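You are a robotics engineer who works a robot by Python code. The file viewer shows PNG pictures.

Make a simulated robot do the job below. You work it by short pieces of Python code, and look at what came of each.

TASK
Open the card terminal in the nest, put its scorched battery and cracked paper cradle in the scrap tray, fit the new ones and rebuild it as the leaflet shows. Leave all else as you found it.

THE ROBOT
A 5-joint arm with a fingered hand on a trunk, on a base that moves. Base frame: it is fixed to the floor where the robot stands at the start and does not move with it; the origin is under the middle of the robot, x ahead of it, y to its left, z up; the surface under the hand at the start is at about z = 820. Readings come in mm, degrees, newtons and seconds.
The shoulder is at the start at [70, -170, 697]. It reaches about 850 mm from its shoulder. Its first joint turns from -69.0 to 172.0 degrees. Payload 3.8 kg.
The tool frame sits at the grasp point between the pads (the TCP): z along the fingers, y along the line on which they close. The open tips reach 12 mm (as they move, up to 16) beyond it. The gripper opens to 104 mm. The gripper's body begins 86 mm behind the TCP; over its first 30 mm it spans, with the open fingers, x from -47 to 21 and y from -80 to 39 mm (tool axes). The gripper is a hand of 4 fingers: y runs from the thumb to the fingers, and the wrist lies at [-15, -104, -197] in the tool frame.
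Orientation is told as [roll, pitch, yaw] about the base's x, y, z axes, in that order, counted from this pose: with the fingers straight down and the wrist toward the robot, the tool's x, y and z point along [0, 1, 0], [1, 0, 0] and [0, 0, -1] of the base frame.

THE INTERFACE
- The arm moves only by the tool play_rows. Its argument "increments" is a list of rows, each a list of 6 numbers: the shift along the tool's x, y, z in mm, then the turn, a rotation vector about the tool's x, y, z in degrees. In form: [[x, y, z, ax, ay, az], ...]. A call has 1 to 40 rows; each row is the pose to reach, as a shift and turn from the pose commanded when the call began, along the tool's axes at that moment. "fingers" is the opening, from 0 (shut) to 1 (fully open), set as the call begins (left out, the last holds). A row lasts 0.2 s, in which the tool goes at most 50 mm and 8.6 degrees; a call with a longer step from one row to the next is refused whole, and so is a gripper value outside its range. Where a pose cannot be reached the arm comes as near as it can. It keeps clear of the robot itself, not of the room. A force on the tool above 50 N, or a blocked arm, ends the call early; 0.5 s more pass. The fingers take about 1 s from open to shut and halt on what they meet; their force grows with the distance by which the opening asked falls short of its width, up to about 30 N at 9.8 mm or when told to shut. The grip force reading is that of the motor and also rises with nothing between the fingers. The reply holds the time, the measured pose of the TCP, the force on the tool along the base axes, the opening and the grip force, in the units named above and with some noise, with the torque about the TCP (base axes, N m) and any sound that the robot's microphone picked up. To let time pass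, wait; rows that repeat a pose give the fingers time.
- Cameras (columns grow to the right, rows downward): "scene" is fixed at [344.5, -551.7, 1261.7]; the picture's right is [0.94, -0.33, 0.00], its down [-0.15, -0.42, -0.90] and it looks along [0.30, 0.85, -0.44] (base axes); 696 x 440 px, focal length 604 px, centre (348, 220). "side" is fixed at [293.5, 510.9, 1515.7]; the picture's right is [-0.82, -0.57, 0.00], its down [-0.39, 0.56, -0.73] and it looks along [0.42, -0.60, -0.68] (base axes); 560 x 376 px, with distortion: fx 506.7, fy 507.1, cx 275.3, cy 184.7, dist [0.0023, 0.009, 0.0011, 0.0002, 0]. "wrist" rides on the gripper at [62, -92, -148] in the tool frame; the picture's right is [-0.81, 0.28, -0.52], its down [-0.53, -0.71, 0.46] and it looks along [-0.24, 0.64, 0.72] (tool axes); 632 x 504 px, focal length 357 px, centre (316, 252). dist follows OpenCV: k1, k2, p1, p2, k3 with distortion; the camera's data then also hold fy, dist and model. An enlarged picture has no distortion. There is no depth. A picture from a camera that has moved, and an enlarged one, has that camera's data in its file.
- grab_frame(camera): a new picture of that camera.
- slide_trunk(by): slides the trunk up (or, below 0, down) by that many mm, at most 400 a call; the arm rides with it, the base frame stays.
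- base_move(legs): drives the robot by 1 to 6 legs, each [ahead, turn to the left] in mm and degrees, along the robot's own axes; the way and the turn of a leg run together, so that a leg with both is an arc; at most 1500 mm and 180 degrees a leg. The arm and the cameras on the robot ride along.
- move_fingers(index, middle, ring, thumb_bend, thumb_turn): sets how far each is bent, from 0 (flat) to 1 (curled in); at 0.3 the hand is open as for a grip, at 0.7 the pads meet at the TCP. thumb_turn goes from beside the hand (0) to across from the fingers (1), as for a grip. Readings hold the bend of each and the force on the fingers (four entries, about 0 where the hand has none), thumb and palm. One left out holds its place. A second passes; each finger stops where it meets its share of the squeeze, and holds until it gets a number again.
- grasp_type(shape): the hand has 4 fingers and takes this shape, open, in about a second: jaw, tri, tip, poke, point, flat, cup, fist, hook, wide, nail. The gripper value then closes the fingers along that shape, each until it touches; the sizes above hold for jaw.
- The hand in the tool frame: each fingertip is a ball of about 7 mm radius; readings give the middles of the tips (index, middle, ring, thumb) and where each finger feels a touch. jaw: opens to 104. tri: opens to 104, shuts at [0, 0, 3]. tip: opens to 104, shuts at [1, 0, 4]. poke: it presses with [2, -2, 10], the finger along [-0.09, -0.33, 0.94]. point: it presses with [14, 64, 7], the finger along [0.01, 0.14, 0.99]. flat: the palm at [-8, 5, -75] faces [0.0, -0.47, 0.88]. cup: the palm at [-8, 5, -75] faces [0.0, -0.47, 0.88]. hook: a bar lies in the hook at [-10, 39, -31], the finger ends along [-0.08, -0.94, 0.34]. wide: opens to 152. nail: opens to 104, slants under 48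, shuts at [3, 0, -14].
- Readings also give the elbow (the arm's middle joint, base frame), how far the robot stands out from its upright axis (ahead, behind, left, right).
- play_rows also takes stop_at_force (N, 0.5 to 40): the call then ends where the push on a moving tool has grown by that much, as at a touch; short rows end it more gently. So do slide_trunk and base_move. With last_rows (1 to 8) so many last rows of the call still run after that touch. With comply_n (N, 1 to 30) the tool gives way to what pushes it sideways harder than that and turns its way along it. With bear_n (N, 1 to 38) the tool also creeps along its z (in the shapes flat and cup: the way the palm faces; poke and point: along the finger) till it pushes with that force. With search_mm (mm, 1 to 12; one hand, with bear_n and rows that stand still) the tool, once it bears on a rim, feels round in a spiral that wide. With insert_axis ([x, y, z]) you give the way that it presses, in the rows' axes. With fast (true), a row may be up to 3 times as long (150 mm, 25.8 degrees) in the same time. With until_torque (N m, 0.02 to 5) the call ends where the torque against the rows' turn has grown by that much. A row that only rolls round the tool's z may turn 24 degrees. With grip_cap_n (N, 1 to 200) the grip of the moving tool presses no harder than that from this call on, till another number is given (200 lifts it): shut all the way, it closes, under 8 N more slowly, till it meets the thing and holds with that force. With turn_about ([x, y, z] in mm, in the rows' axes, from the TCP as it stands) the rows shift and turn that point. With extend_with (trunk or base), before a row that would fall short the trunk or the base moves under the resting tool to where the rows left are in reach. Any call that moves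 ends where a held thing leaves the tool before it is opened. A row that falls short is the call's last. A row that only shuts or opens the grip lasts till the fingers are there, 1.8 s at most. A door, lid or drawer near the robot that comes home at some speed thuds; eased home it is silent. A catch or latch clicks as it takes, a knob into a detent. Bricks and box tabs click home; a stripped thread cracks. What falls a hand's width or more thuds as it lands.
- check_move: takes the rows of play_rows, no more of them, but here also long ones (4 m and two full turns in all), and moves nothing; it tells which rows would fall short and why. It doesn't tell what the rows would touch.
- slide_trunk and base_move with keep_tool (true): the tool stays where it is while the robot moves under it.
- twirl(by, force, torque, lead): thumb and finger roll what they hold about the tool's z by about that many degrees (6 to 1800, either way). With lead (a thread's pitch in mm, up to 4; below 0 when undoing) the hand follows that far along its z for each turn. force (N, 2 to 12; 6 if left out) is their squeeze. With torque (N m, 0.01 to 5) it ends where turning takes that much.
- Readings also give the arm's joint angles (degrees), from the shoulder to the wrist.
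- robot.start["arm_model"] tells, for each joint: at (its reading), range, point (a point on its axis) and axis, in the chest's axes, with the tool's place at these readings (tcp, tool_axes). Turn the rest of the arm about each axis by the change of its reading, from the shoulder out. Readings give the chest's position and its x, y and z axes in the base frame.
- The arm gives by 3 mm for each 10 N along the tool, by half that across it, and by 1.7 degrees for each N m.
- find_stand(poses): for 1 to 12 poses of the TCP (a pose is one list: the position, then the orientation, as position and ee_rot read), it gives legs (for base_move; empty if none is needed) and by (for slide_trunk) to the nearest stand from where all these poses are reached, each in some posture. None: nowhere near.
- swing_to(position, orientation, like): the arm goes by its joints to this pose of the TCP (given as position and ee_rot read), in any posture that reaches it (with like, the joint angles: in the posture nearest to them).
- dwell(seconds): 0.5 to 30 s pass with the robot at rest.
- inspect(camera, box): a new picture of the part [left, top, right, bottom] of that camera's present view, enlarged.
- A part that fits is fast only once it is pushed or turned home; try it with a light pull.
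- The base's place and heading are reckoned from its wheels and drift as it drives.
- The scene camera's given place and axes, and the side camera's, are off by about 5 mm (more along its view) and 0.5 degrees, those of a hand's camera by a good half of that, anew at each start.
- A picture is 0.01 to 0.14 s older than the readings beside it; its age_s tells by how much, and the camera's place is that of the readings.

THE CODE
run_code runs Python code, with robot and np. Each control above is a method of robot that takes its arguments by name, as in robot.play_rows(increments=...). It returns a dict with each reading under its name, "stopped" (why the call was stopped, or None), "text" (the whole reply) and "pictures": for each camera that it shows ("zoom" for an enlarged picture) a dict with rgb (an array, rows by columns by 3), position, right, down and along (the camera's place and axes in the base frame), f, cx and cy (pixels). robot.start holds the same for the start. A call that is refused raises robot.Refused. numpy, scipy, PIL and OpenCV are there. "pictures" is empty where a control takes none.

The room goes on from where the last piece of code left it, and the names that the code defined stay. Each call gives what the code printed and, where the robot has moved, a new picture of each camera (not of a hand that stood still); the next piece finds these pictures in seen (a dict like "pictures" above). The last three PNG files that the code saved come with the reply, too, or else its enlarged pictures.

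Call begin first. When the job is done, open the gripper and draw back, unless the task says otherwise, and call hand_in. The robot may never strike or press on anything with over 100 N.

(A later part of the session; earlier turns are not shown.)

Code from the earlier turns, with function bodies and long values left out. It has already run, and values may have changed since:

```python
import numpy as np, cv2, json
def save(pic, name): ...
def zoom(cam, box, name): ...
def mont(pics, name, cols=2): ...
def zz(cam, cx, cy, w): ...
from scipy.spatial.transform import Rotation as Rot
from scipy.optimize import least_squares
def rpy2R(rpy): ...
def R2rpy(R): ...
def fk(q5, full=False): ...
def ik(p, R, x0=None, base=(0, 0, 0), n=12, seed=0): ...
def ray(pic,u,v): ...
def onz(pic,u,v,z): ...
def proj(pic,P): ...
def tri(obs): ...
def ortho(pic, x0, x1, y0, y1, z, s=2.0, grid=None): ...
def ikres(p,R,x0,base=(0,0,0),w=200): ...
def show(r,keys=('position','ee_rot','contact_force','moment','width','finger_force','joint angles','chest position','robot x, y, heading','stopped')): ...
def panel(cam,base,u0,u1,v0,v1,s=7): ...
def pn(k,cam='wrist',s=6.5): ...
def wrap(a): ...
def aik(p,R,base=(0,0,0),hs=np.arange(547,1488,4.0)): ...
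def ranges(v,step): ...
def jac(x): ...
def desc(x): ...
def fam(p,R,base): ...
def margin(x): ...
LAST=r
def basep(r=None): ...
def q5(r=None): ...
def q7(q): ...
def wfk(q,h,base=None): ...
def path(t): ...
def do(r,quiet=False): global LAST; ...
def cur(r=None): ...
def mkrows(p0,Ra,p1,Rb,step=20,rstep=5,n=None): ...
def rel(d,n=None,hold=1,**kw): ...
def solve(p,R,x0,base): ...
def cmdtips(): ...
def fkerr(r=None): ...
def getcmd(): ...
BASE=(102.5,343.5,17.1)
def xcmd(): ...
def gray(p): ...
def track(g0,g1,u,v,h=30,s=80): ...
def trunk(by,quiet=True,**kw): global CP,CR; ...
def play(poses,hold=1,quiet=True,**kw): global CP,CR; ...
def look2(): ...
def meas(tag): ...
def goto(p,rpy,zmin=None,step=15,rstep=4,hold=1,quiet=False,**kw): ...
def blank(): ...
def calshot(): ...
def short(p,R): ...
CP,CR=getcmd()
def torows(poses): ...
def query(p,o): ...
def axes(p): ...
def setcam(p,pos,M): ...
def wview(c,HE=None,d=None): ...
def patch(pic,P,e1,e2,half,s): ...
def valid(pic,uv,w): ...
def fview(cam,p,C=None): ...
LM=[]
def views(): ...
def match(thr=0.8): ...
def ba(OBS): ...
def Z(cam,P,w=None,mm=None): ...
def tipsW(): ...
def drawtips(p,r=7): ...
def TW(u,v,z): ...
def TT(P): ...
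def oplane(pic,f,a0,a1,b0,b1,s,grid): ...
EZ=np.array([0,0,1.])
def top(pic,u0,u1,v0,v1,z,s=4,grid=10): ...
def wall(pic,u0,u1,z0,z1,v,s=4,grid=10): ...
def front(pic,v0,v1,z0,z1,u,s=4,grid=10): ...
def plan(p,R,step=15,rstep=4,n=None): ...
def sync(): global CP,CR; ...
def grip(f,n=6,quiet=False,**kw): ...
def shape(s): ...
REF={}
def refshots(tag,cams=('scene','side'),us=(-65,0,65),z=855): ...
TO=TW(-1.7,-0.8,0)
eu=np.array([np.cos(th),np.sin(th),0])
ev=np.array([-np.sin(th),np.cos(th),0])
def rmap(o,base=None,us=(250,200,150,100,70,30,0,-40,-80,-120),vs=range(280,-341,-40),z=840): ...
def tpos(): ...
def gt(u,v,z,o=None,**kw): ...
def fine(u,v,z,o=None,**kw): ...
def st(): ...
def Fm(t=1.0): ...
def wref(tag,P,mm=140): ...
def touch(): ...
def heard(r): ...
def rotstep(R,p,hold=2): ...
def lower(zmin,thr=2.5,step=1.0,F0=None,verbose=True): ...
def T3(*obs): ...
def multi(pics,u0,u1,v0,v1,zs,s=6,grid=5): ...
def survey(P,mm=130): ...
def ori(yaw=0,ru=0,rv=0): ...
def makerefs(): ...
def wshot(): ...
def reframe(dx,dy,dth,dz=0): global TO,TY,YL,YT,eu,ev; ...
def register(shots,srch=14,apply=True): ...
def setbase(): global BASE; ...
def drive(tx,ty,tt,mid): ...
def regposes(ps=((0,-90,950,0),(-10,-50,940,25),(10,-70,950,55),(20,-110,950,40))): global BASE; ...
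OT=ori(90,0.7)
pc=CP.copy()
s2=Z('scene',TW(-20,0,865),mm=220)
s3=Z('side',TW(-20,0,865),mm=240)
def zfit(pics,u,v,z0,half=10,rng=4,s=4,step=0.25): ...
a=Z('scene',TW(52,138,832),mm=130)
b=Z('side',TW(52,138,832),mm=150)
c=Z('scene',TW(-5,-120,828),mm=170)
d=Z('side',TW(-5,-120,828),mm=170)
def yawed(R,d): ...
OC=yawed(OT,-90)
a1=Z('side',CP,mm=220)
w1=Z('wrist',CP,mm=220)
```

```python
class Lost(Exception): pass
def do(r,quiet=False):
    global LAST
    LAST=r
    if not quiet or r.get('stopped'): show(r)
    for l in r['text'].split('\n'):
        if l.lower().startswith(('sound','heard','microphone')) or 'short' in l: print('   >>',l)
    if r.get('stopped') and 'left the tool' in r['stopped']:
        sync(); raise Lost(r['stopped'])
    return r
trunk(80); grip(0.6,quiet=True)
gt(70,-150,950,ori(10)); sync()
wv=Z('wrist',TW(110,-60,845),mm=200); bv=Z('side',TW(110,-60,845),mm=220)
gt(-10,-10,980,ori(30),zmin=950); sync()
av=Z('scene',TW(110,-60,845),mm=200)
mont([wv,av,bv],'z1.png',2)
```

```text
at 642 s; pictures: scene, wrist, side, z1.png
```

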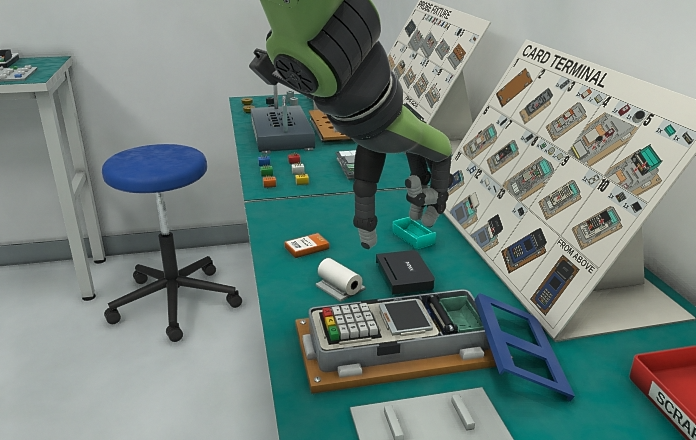

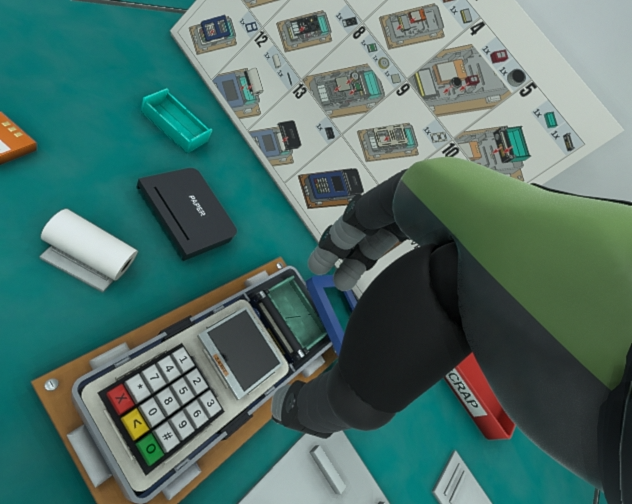

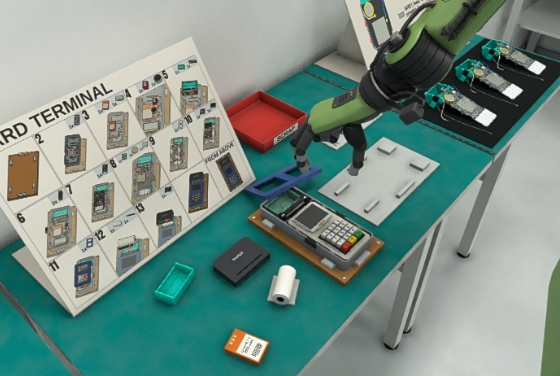

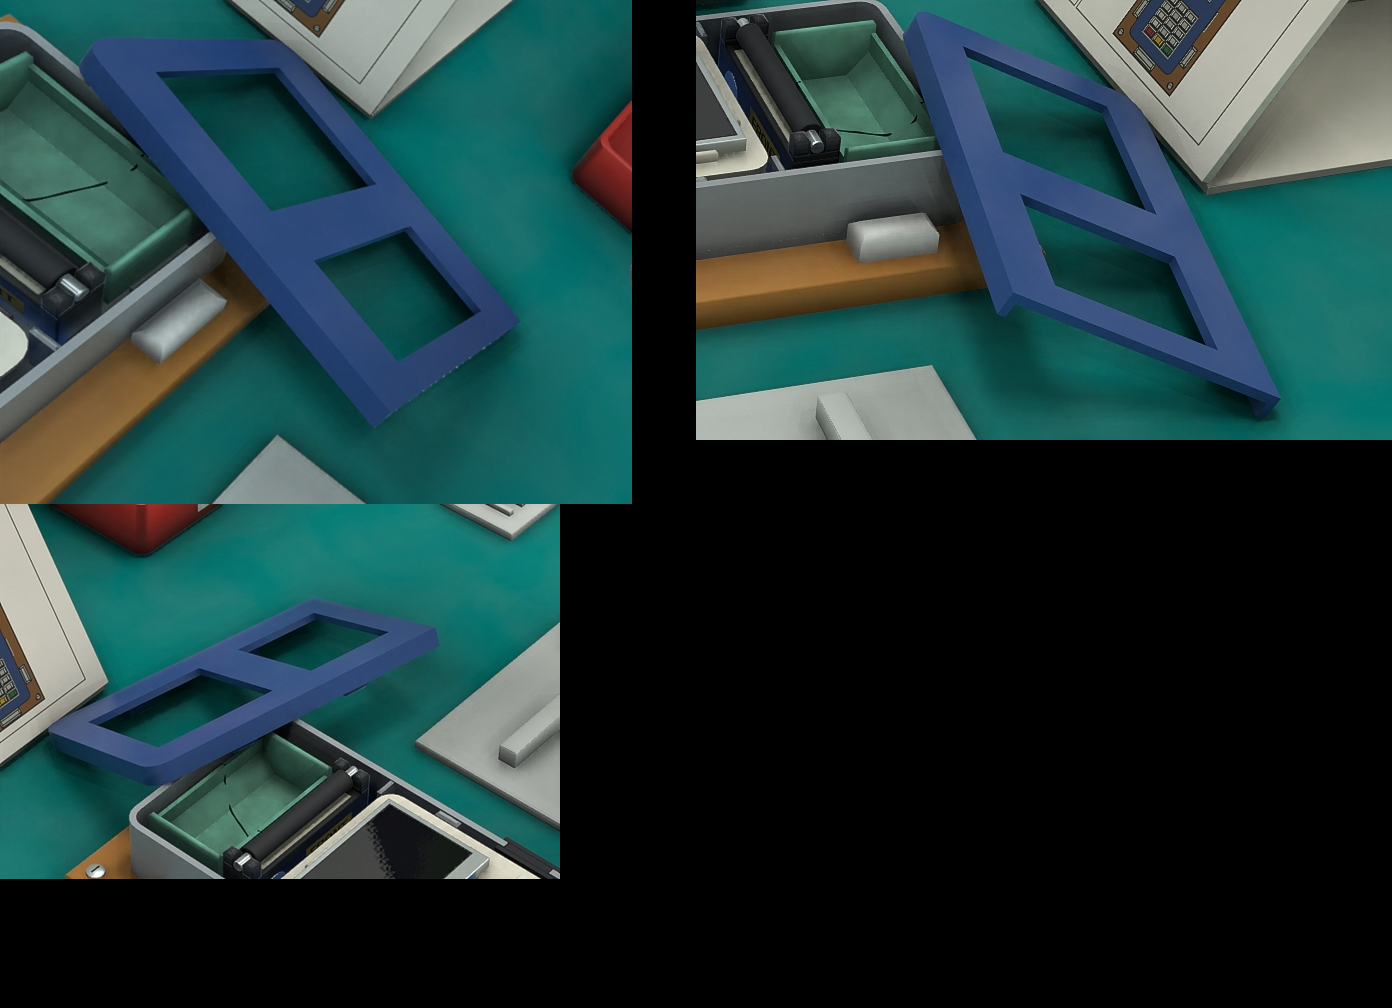

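```python
def RT(): return np.array([eu,ev,EZ]).T
def pnp(obs,x0):
    """obs: (pic, model point, u, v); returns R,t in the T frame"""
    def res(x):
        R=Rot.from_rotvec(x[3:]).as_matrix()
        return np.concatenate([proj(p,TO+RT()@(R@np.array(m,float)+x[:3]))-[u,v] for p,m,u,v in obs])
    r=least_squares(res,x0,loss='soft_l1',f_scale=1.5)
    print('pnp rms px',np.sqrt(np.mean(r.fun**2)).round(2))
    return Rot.from_rotvec(r.x[3:]).as_matrix(),r.x[:3]
KW=[(-54.8,-26.2,0),(-54.8,26.2,0),(-1.2,26.2,0),(-1.2,-26.2,0),(18.3,-26,0),(18.3,26,0),(57,26,0),(57,-26,0)]
ob=[(wv,m,*q) for m,q in zip(KW,[(157,72),(279,68),(378,184),(273,211),(315,261),(409,227),(481,314),(401,360)])]
ob+=[(av,m,*q) for m,q in zip(KW,[(268,46),(412,104),(461,215),(306,152),(325,194),(478,258),(522,350),(361,284)])]
ob+=[(bv,m,*q) for m,q in zip(KW,[(158,243),(87,220),(199,165),(276,188),(312,167),(238,147),(315,110),(391,128)])]
Rc,tc=pnp(ob,np.r_[120,-60,855,0,0,-np.pi/2]); print(tc); print(Rc)
for m in [(-68.5,-42,0),(-68.5,42,0),(68.5,42,0),(68.5,-42,0),(-68.5,42,-8),(68.5,42,-8),(0,-42,-8),(0,42,-8),(0,-42,-4),(0,42,-4),(20,-42,-4),(20,42,-4)]: print(m,Rc@m+tc)
print('leaflet corner',TT(LM[0]['P']),T3((wv,373,116),(av,512,193),(bv,108,179)))
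```

```text
pnp rms px 1.69
[125.53 -51.59 848.61]
[[-0.21  0.88  0.42]
 [-0.98 -0.18 -0.09]
 [-0.   -0.43  0.9 ]]
(-68.5, -42, 0) [102.67  23.18 867.12]
(-68.5, 42, 0) [176.79   7.67 830.77]
(68.5, 42, 0) [ 148.39 -126.36  830.09]
(68.5, -42, 0) [  74.27 -110.84  866.45]
(-68.5, 42, -8) [173.41   8.42 823.56]
(68.5, 42, -8) [ 145.01 -125.61  822.88]
(0, -42, -8) [ 85.09 -43.07 859.58]
(0, 42, -8) [159.21 -58.59 823.22]
(0, -42, -4) [ 86.78 -43.45 863.18]
(0, 42, -4) [160.9  -58.97 826.83]
(20, -42, -4) [ 82.64 -63.02 863.08]
(20, 42, -4) [156.75 -78.54 826.73]
leaflet corner [191.37 338.63 862.45] (array([179.9, -33.9, 825.2]), array([1.6, 1.1, 0.7]))
at 642 s; pictures: none, as the robot has not moved
```

```python
pA=Rc@[31,-42,-7.5]+tc; pB=Rc@[31,-26,-1.5]+tc; pm=(pA+pB)/2; print(pA,pB,pm)
shape('tip'); grip(0.3)
yw=np.degrees(np.arctan2(-Rc[0,0],-Rc[1,0])); yw=-yw; print(yw)
fine(pm[0],pm[1],895,ori(yw),zmin=920)
trunk(pm[2]+3.2-CP[2],stop_at_force=3); st(); print(touch())
a1=drawtips(Z('scene',CP,mm=130)); b1=drawtips(Z('side',CP,mm=150))
grip(0,grip_cap_n=5); print(Fm(0.5),touch())
mont([a1,b1,Z('scene',CP,mm=130),Z('side',CP,mm=150)],'z1.png')
```

```text
[ 78.88 -73.45 859.87] [ 95.53 -76.97 858.36] [ 87.2  -75.21 859.12]
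w 31.2 f 0.1 [0.0, 0.0, 0.0, 0.0, 0.0, 0.1] tips [[1.3, 22.7, 4.5], [-9.5, -3.9, -46.9], [-25.3, -7.6, -55.3], [0.2, -23.9, 3.3]] F [0.4, 0.2, -0.3]
-11.961917140086683
Traceback (most recent call last):
  File "code32", line 9, in fine
    gt(u,v,z,o,**kw); sync()
    ~~^^^^^^^^^^^^^^
  File "code32", line 5, in gt
    r=goto(TW(u,v,z),CR if o is None else o,**kw)
  File "code23", line 9, in goto
    pl=plan(p,R,step,rstep); zs=np.array([q[0][2] for q in pl]); h=xcmd()[5]
  File "code29", line 29, in plan
    if x is None or (x[:5]<LO-1).any() or (x[:5]>HI+1).any(): raise Exception('unreachable at %s %s %s'%(pk,R2rpy(Rk),x))
                                                              ^^^^^^^^^^^^^^^^^^^^^^^^^^^^^^^^^^^^^^^^^^^^^^^^^^^^^^^^^^^
Exception: unreachable at [ 665.9  -108.63  980.79] [  0.    -0.   -14.42] [ -67.61  129.21  103.02  -31.7   150.63 1393.58]
at 646 s; pictures: scene, wrist, side
```

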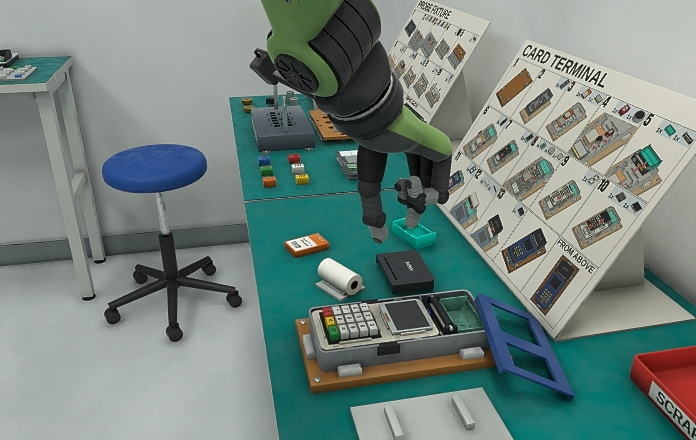

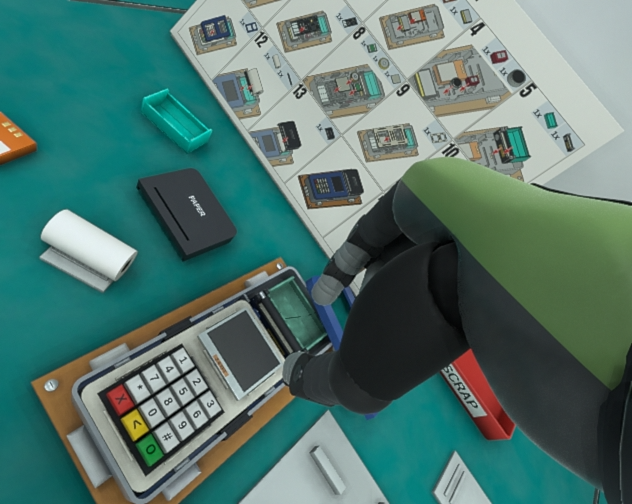

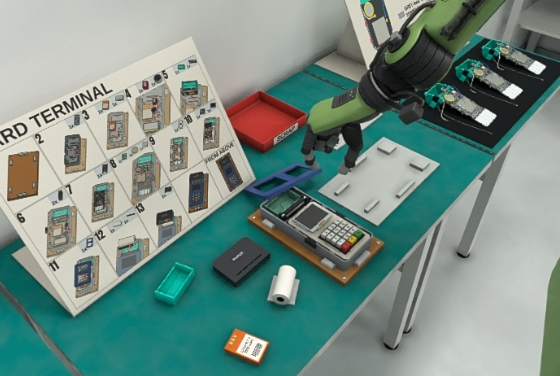

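```python
def glide(p,R=None,tol=2.0,maxstep=12,check=None):
    """straight move; the hand stays between 0 and tol above the line"""
    R=CR if R is None else R; p=np.array(p,float); p0=CP.copy(); Ra=CR.copy()
    pl=plan(p,R,8,2); dzs=np.abs(np.diff(np.r_[CP[2],[q[0][2] for q in pl]])).sum()+abs(p[2]-p0[2])
    n=int(max(1,np.ceil(dzs/tol),np.ceil(np.linalg.norm(p-p0)/60))); rv=Rot.from_matrix(R@Ra.T).as_rotvec(); hs=[]
    for k in range(1,n+1):
        pk=p0+(p-p0)*k/n; Rk=Rot.from_rotvec(rv*k/n).as_matrix()@Ra
        pl=plan(pk,Rk,maxstep/2,1.5); dz=pk[2]-pl[-1][0][2]
        if dz>0.15:
            hs+=heard(trunk(dz)); r=play([(q[0]+[0,0,dz],q[1]) for q in pl],hold=0); hs+=heard(r)
        else:
            r=play(pl,hold=0); hs+=heard(r)
            if dz<-0.15: r=trunk(dz); hs+=heard(r)
        if r['stopped']: return hs
        if check and check(): break
    return hs
for yw_,rv_ in ((-12,-6),(-8,-4),(-5,0),(-5,-4),(0,0)):
    for uv in ((87,-75),(90,-150),(95,-172)):
        s=fam(TW(*uv,860),ori(yw_,0,rv_),BASE); print(yw_,rv_,uv,None if s is None else desc(s)[:130])
OD=ori(-5,0,0)
if fam(TW(pm[0],pm[1],860),OD,BASE) is None: OD=ori(-5,0,-4)
fine(pm[0],pm[1],895,OD,zmin=920)
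trunk(pm[2]+3.2-CP[2],stop_at_force=3); st(); print(touch())
a1=drawtips(Z('scene',CP,mm=130)); b1=drawtips(Z('side',CP,mm=150))
grip(0,grip_cap_n=5); print(Fm(0.5),touch())
mont([a1,b1,Z('scene',CP,mm=130),Z('side',CP,mm=150)],'z1.png')
```

```text
-12 -6 (87, -75) [ -63.83  125.85  106.85  -39.11  150.14 1249.19] dh/dxy [0.11 0.19] dh/drpy [-2.17  7.8  -4.63] dq/dmm 0.27 elbow [ 261.52 -444.6
-12 -6 (90, -150) [ -57.56  111.26   98.55  -27.79  134.56 1246.95] dh/dxy [-0.37  0.04] dh/drpy [ 0.18  4.26 -1.58] dq/dmm 0.27 elbow [ 189.8  -485
-12 -6 (95, -172) [ -56.78  109.13   94.65  -23.62  132.31 1246.18] dh/dxy [-0.46  0.08] dh/drpy [ 0.18  3.65 -1.36] dq/dmm 0.26 elbow [ 179.33 -490
-8 -4 (87, -75) [ -62.24  124.46  105.65  -34.19  144.98 1247.39] dh/dxy [-0.07  0.09] dh/drpy [-1.75  6.63 -3.44] dq/dmm 0.24 elbow [ 253.78 -449
-8 -4 (90, -150) [ -57.63  111.48   96.54  -22.9   131.39 1249.14] dh/dxy [-0.44  0.05] dh/drpy [-0.13  3.78 -1.4 ] dq/dmm 0.25 elbow [ 190.88 -485
-8 -4 (95, -172) [ -57.04  109.6    92.56  -18.72  129.43 1247.95] dh/dxy [-0.51  0.11] dh/drpy [-0.18  3.27 -1.27] dq/dmm 0.24 elbow [ 181.7  -489
-5 0 (87, -75) [ -64.47  126.6   101.74  -27.49  144.9  1259.97] dh/dxy [-0.14  0.11] dh/drpy [-2.44  6.11 -3.19] dq/dmm 0.21 elbow [ 265.44 -442
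-5 0 (90, -150) [ -60.89  115.     92.71  -16.62  132.9  1258.64] dh/dxy [-0.43  0.12] dh/drpy [-0.94  3.77 -1.64] dq/dmm 0.21 elbow [ 209.77 -477
-5 0 (95, -172) [ -60.41  113.2    88.76  -12.48  131.05 1255.9 ] dh/dxy [-0.49  0.18] dh/drpy [-0.98  3.32 -1.55] dq/dmm 0.20 elbow [ 200.95 -481
-5 -4 (87, -75) [ -59.5   121.91  106.07  -32.01  139.47 1239.09] dh/dxy [-0.2   0.01] dh/drpy [-1.16  5.78 -2.59] dq/dmm 0.24 elbow [ 239.66 -457
-5 -4 (90, -150) [ -55.85  109.73   96.17  -20.51  126.86 1245.68] dh/dxy [-0.52  0.04] dh/drpy [-0.08  3.23 -1.09] dq/dmm 0.24 elbow [ 181.5  -489
-5 -4 (95, -172) [ -55.4   108.06   92.08  -16.28  125.14 1244.74] dh/dxy [-0.59  0.11] dh/drpy [-0.2   2.79 -1.04] dq/dmm 0.23 elbow [ 173.47 -492
0 0 (87, -75) [ -60.49  123.05  102.21  -23.79  136.68 1246.74] dh/dxy [-0.31  0.01] dh/drpy [-1.66  4.97 -2.19] dq/dmm 0.21 elbow [ 245.72 -454
0 0 (90, -150) [ -58.18  112.55   92.07  -12.57  125.98 1251.49] dh/dxy [-0.55  0.11] dh/drpy [-0.88  3.   -1.25] dq/dmm 0.20 elbow [ 196.24 -483
0 0 (95, -172) [ -57.88  111.04   87.96   -8.34  124.45 1248.98] dh/dxy [-0.6   0.18] dh/drpy [-1.01  2.64 -1.25] dq/dmm 0.20 elbow [ 188.99 -486
T cmd [ 87.02 -75.25 895.04] [ -0.03   0.03 -11.27] read [ 87.53 -75.47 896.1 ] [0.0, 0.1, -11.4] F [-0.5, 0.2, -0.7] w 31.2 
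T cmd [ 87.02 -75.25 862.32] [ -0.03   0.03 -11.27] read [ 88.39 -74.17 862.6 ] [0.1, 0.0, -11.3] F [-0.3, 0.1, 0.0] w 31.2 
-
w 9.5 f 5.0 [4.8, 0.0, 0.0, 0.0, 4.6, 0.0] tips [[1.1, 10.9, 3.8], [-8.3, -1.6, -55.9], [-24.5, -5.3, -64.1], [0.1, -16.6, 2.8]] F [0.3, -0.7, 1.2]
[-0.8  0.7  0.7]  [[1.3, 7.6, 5.8], -, -, [0.0, -11.2, 5.9]]
at 657 s; pictures: scene, wrist, side, z1.png
```

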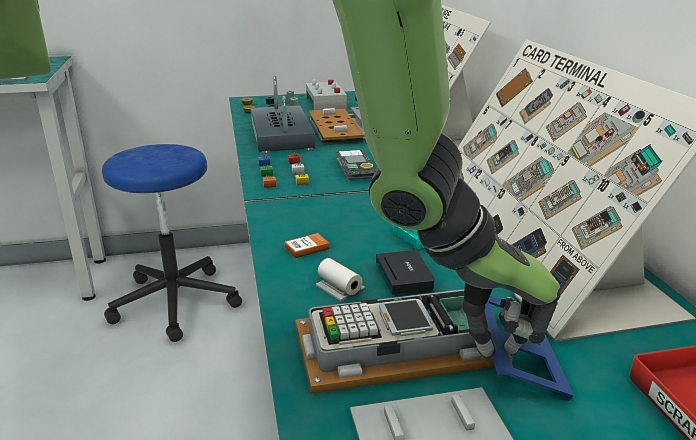

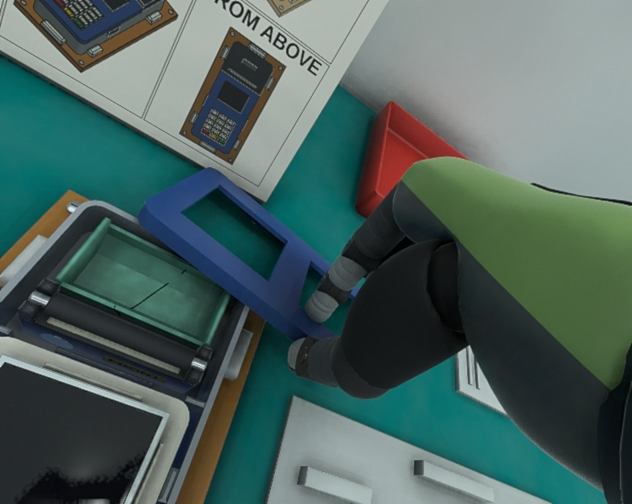

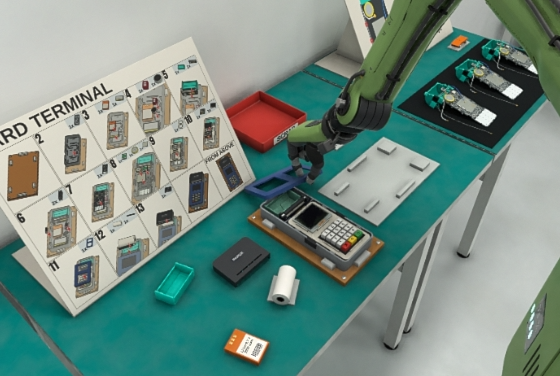

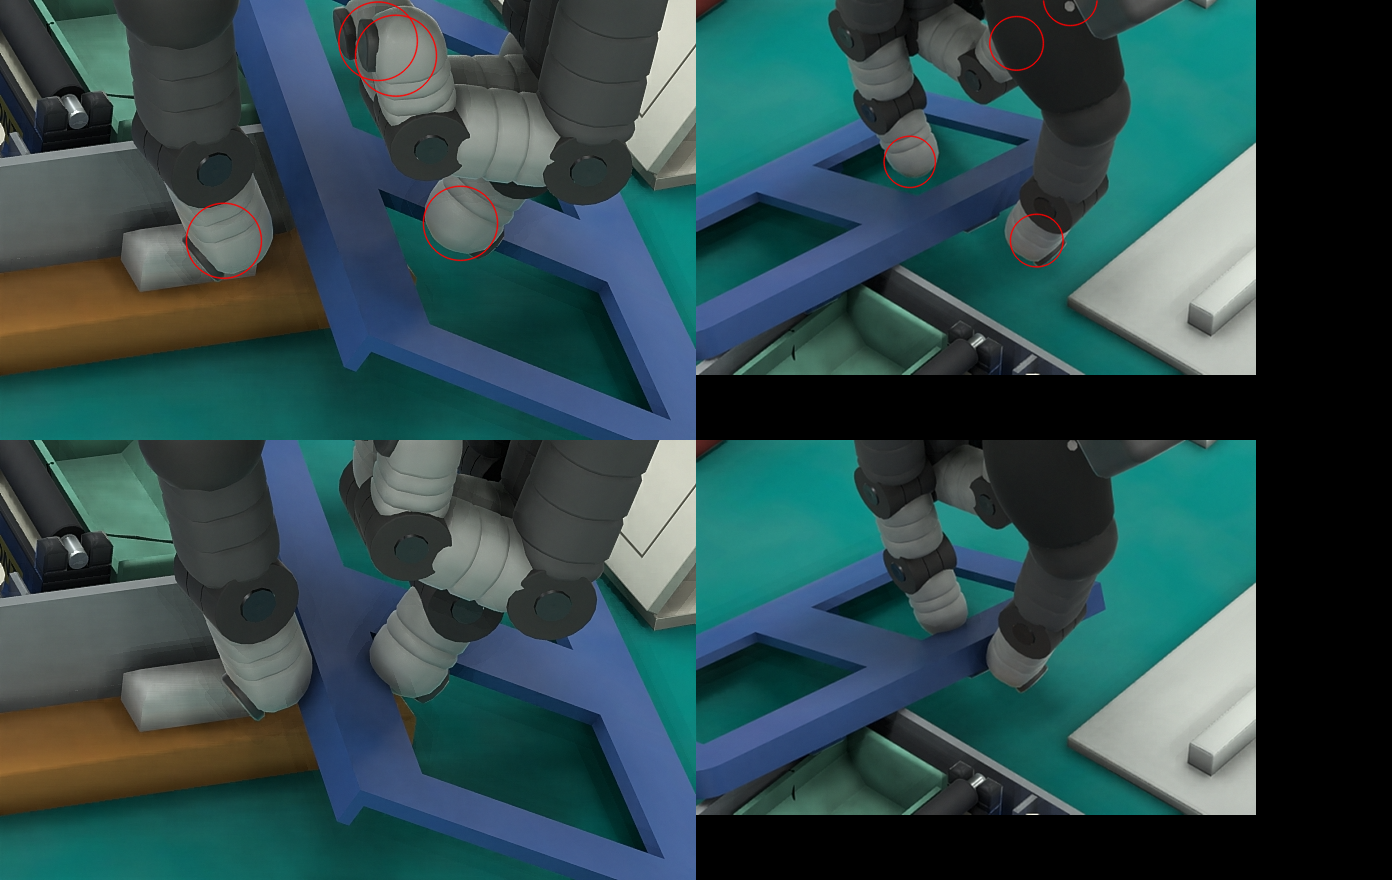

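```python
grip(0.27); trunk(-5); grip(0,grip_cap_n=5); print(Fm(0.5),touch())
trunk(7); print(touch(),LAST['width'])
a1=Z('scene',CP+[20,0,0],mm=220); b1=Z('side',CP+[20,0,0],mm=240)
p=tpos()
glide(TW(p[0]+2,p[1]-40,p[2]),tol=3); print(Fm(0.5),touch(),LAST['width'])
mont([a1,b1,Z('scene',CP+[20,0,0],mm=220),Z('side',CP+[20,0,0],mm=240)],'z1.png')
```

```text
w 25.3 f 0.1 [0.0, 0.0, 0.0, 0.0, 0.1, 0.0] tips [[-0.1, 22.1, 3.8], [-7.6, -4.9, -47.8], [-25.5, -6.4, -54.6], [0.1, -21.2, 2.3]] F [1.2, -0.1, -0.6]
w 6.7 f 4.9 [5.4, 0.0, 0.1, 0.0, 5.0, 0.0] tips [[0.7, 10.3, 4.5], [-7.9, -3.2, -57.1], [-25.4, -5.8, -64.4], [-0.1, -13.6, 3.1]] F [-0.4, -0.4, 0.2]
[ 0.3  0.3 -0.1]  [[1.0, 8.8, -1.8], -, -, [-0.7, -7.7, -1.1]]
 [[0.8, 7.6, -1.5], -, -, [0.0, -7.9, -1.5]] 6.3
[ 0.  -0.2 -0.5]  [[1.3, 7.8, -2.1], -, -, [0.4, -7.9, -2.5]] 6.3
at 667 s; pictures: scene, wrist, side, z1.png
```

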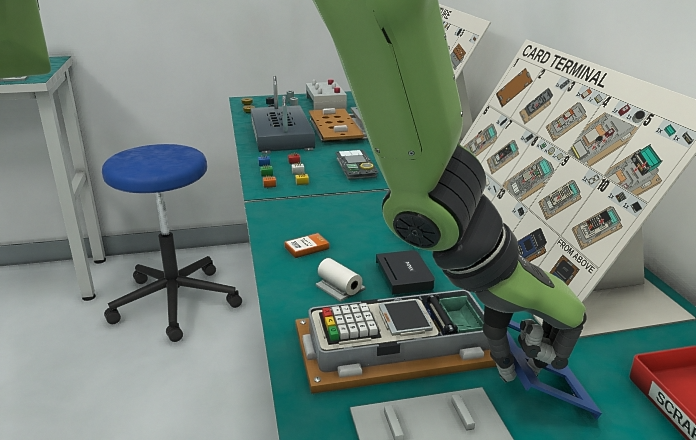

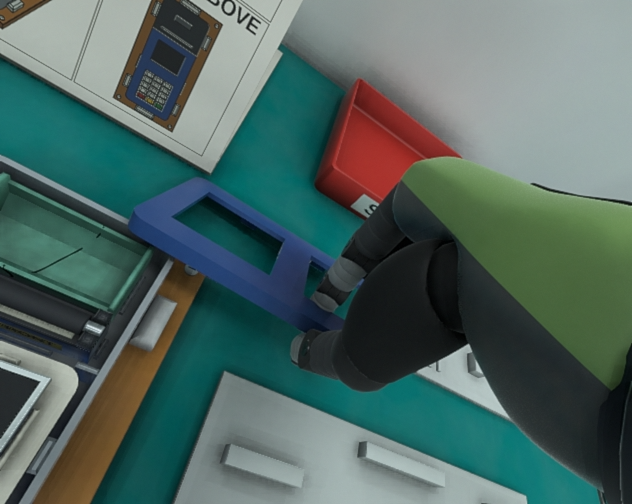

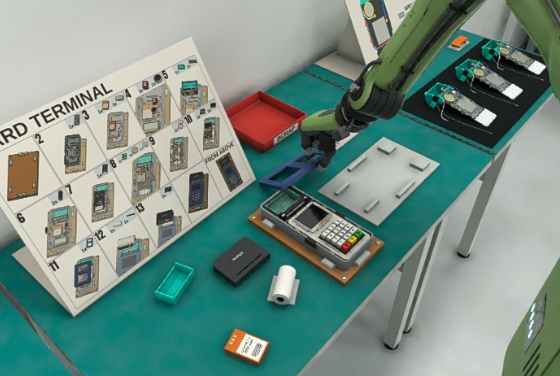

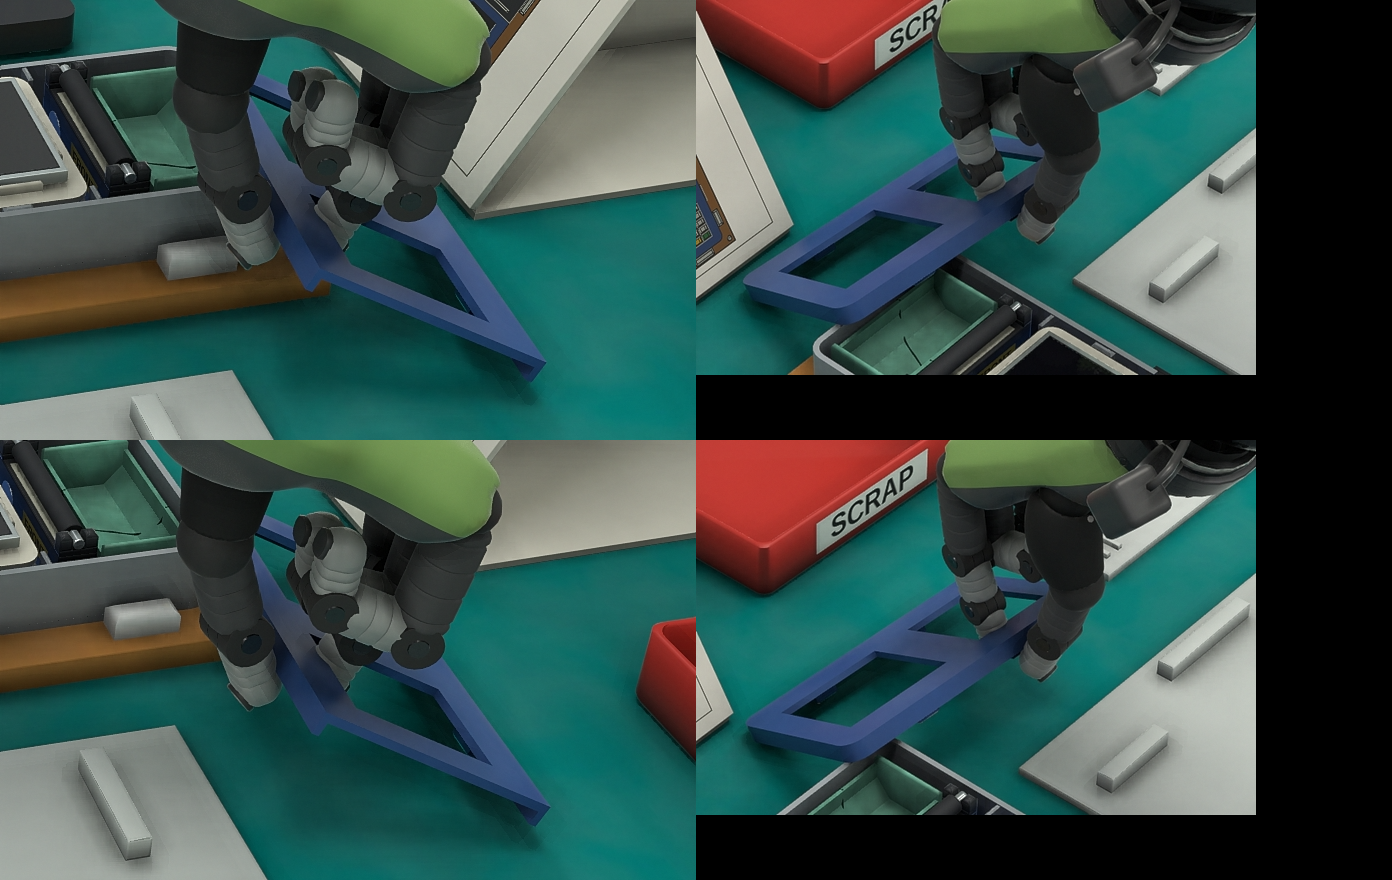

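```python
z=CP[2]
glide(TW(96,-148,z),tol=3); glide(TW(103,-172,z),ori(0),tol=3); print(Fm(0.5),touch(),LAST['width'])
a1=Z('scene',CP+[20,0,0],mm=220); b1=Z('side',CP+[20,0,0],mm=240)
glide(TW(97,-172,850),tol=5); glide(TW(95,-172,840),tol=5); print(Fm(0.5),touch(),LAST['width'])
lower(833,thr=2,step=1.5); print(touch())
mont([a1,b1,Z('scene',CP+[20,0,0],mm=220),Z('side',CP+[20,0,0],mm=240)],'z1.png')
```

```text
[-0.1 -0.1  0.8]  [[2.1, 6.8, -2.9], -, -, [1.1, -9.2, -4.3]] 8.6
[ 0.7 -0.4  0.7]  [[3.0, 8.9, -8.3], -, -, [1.2, -6.9, -8.1]] 6.7
  z 838.5 [1.2 0.1 1.4] [-0.01, 0.02, -0.02]
  z 837.0 [0.4 0.7 1.4] [-0.02, 0.0, 0.02]
  z 835.5 [0.5 0.3 1.3] [0.02, -0.03, 0.01]
  z 834.0 [0.7 0.8 1.6] [0.02, -0.03, 0.02]
  z 833.0 [0.4 0.9 1.3] [0.02, 0.03, -0.02]
 [[2.3, 8.4, -10.1], -, -, [0.8, -8.9, -7.7]]
at 691 s; pictures: scene, wrist, side, z1.png
```

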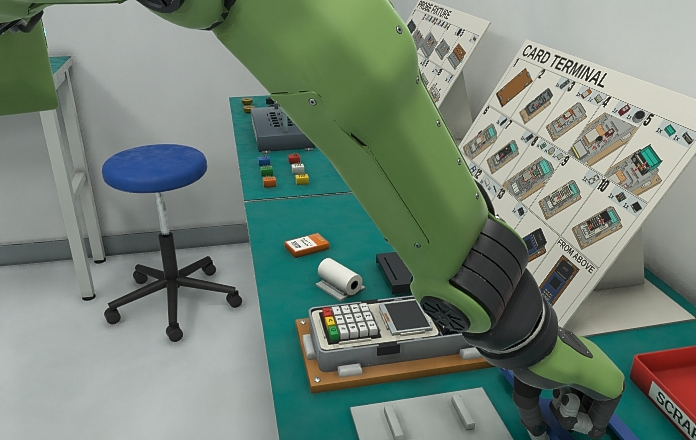

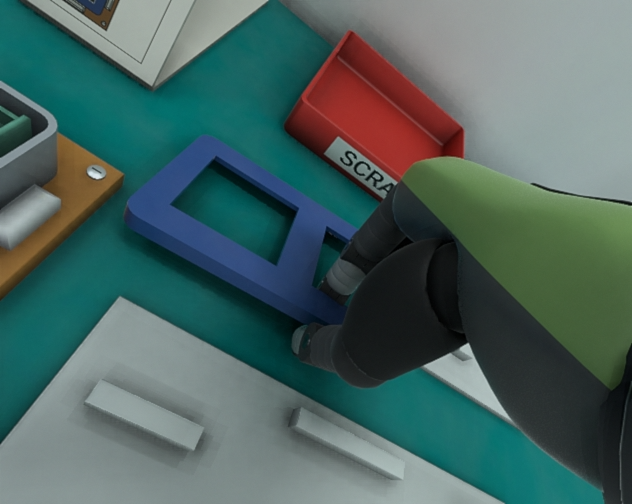

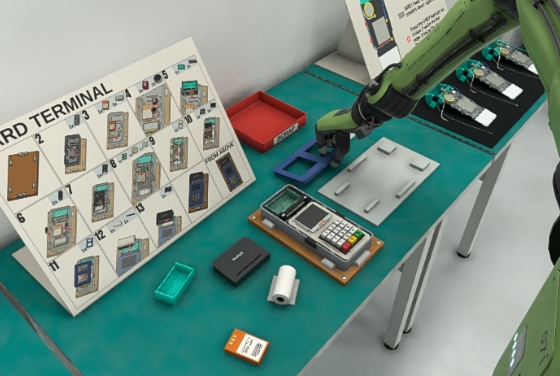

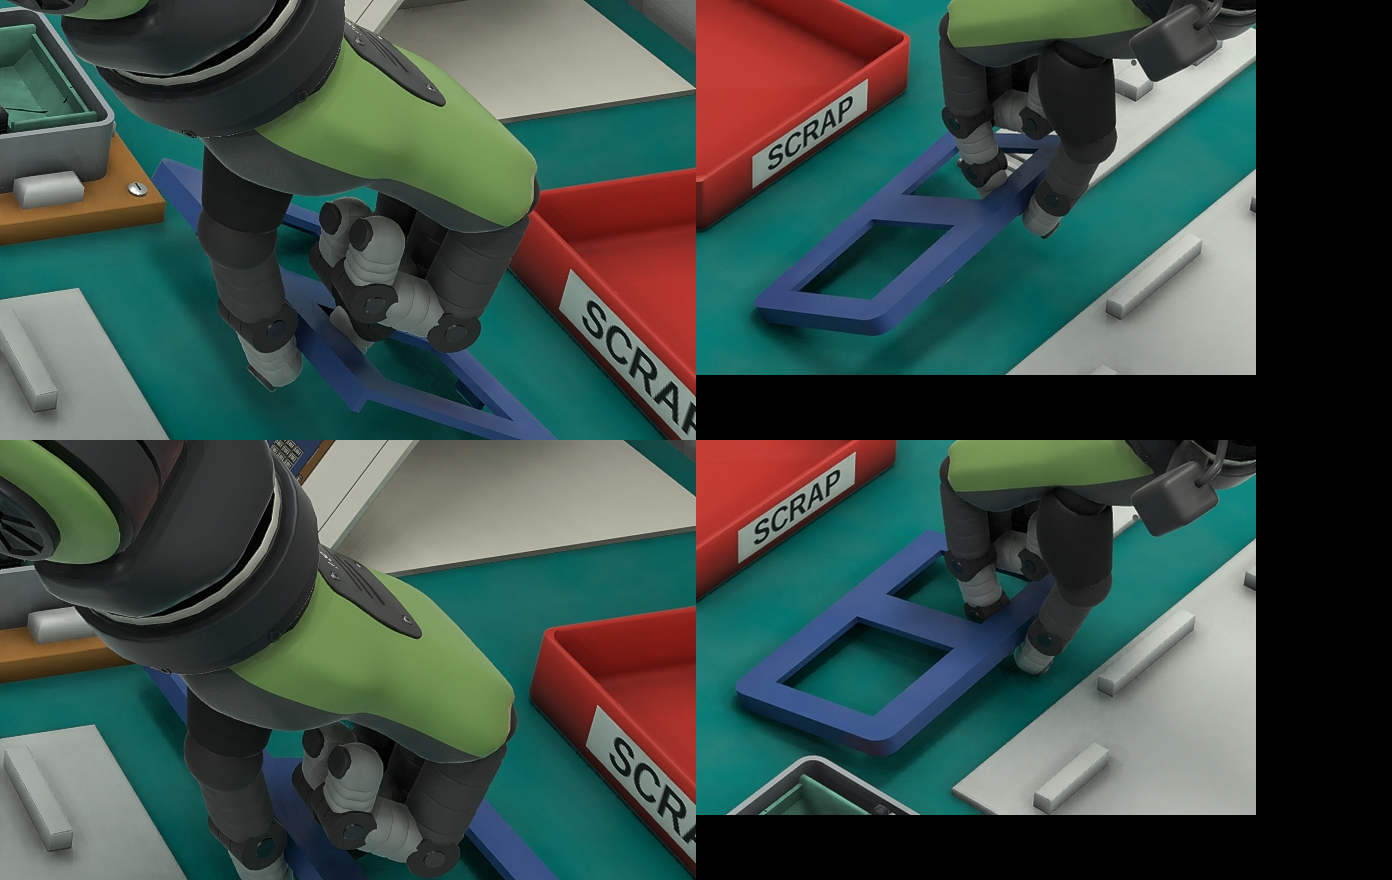

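```python
trunk(1.0); grip(0.15,quiet=True); grip(0.24,quiet=True); grip(0.33); trunk(15); trunk(70)
gt(-40,-85,935,ori(0),zmin=915); sync()
wA=Z('wrist',TW(-5,0,858),mm=150); wB=Z('wrist',TW(-60,0,858),mm=130); bA=Z('side',TW(-25,0,858),mm=190); cv_=Z('side',TW(129,-142,830),mm=200)
gt(-10,60,980,ori(50),zmin=935); sync()
aA=Z('scene',TW(-25,0,858),mm=170); aB=Z('scene',TW(10,0,858),mm=116); aC=Z('scene',TW(-60,0,858),mm=116)
REF['open']=dict(wA=wA,wB=wB,bA=bA,aA=aA,aB=aB,aC=aC)
mont([wA,wB],'z1.png'); mont([aB,aC],'z2.png'); mont([bA,top(cv_,60,200,-230,-60,833.3,2.2,10)],'z3.png')
```

```text
w 35.7 f 0.1 [0.1, 0.0, 0.1, 0.0, 0.1, 0.1] tips [[-0.1, 24.2, 2.6], [-8.6, -3.6, -46.9], [-25.3, -7.8, -55.6], [-0.4, -25.6, 2.5]] F [-0.7, 0.2, 0.5]
at 711 s; pictures: scene, wrist, side, z1.png, z2.png, z3.png
```

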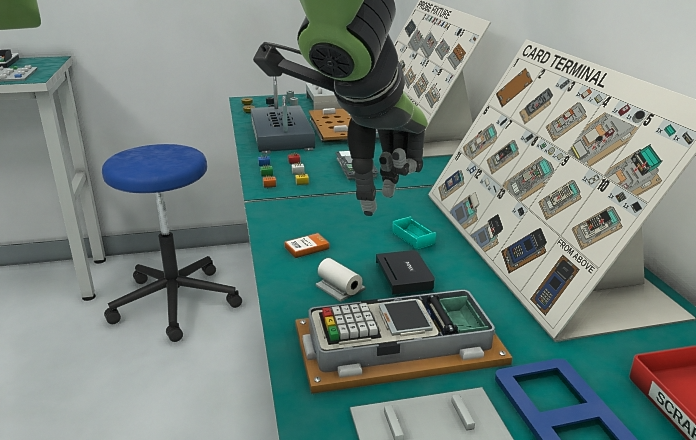

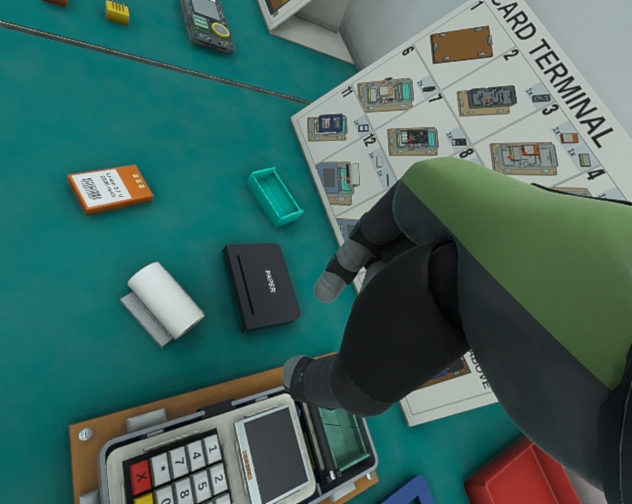

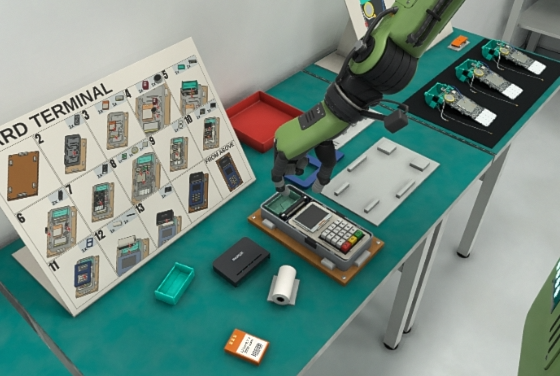

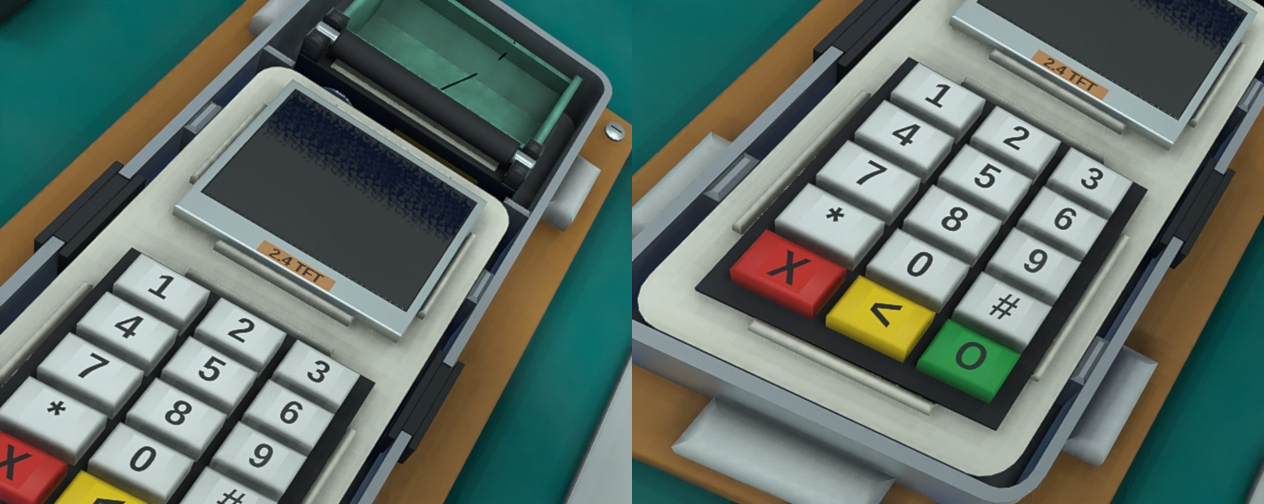

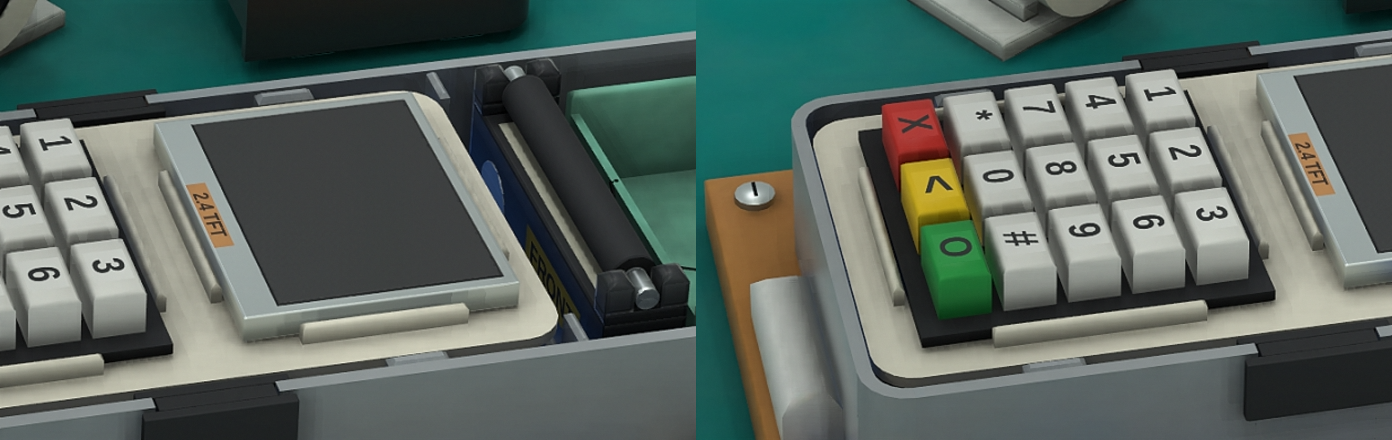

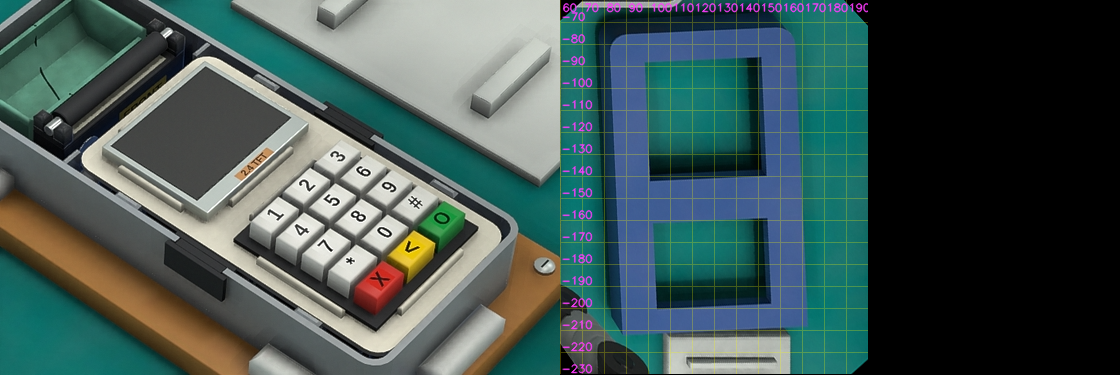

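```python
print('display corners',T3((wA,176,207),(aB,153,123),(bA,206,213)),T3((wA,403,335),(aB,241,323),(bA,307,122)),T3((wA,486,197),(aB,518,282),(bA,205,62)),T3((wA,296,81),(aB,411,93),(bA,104,145)))
print('keypad corners',T3((wB,65,288),(aC,163,131),(bA,375,327)),T3((wB,365,426),(aC,225,340),(bA,478,226)),T3((wB,514,185),(aC,578,291)))
print('rib ends',T3((wA,420,313),(aB,302,327)),T3((wA,215,243),(aB,163,172),(bA,212,207)))
mont([top(wA,-60,60,-48,48,857,4.6,5),top(bA,-60,60,-48,48,857,4.6,5),top(wB,-105,15,-48,48,857,4.6,5),top(aA,-105,15,-48,48,857,4.6,5)],'z1.png',2)
```

```text
display corners (array([-15.7,  28.7, 862.2]), array([0.4, 0.5, 0.1])) (array([-15.5, -27.5, 862. ]), array([1. , 1.2, 0.3])) (array([ 30.3, -26.8, 862.5]), array([1.6, 0.8, 0.9])) (array([ 30. ,  27.9, 862.7]), array([0.7, 0.4, 0.3]))
keypad corners (array([-85.8,  29.5, 859.8]), array([0.3, 0.4, 0.2])) (array([-85.6, -28.4, 859.6]), array([1. , 0.7, 0.5])) (array([-26.9, -27. , 858.8]), array([0.9, 0.9]))
rib ends (array([ -6.1, -27.9, 859.3]), array([0.3, 0.3])) (array([-14.7,  20.4, 856.8]), array([1.8, 1.7, 2.2]))
at 711 s; pictures: z1.png
```

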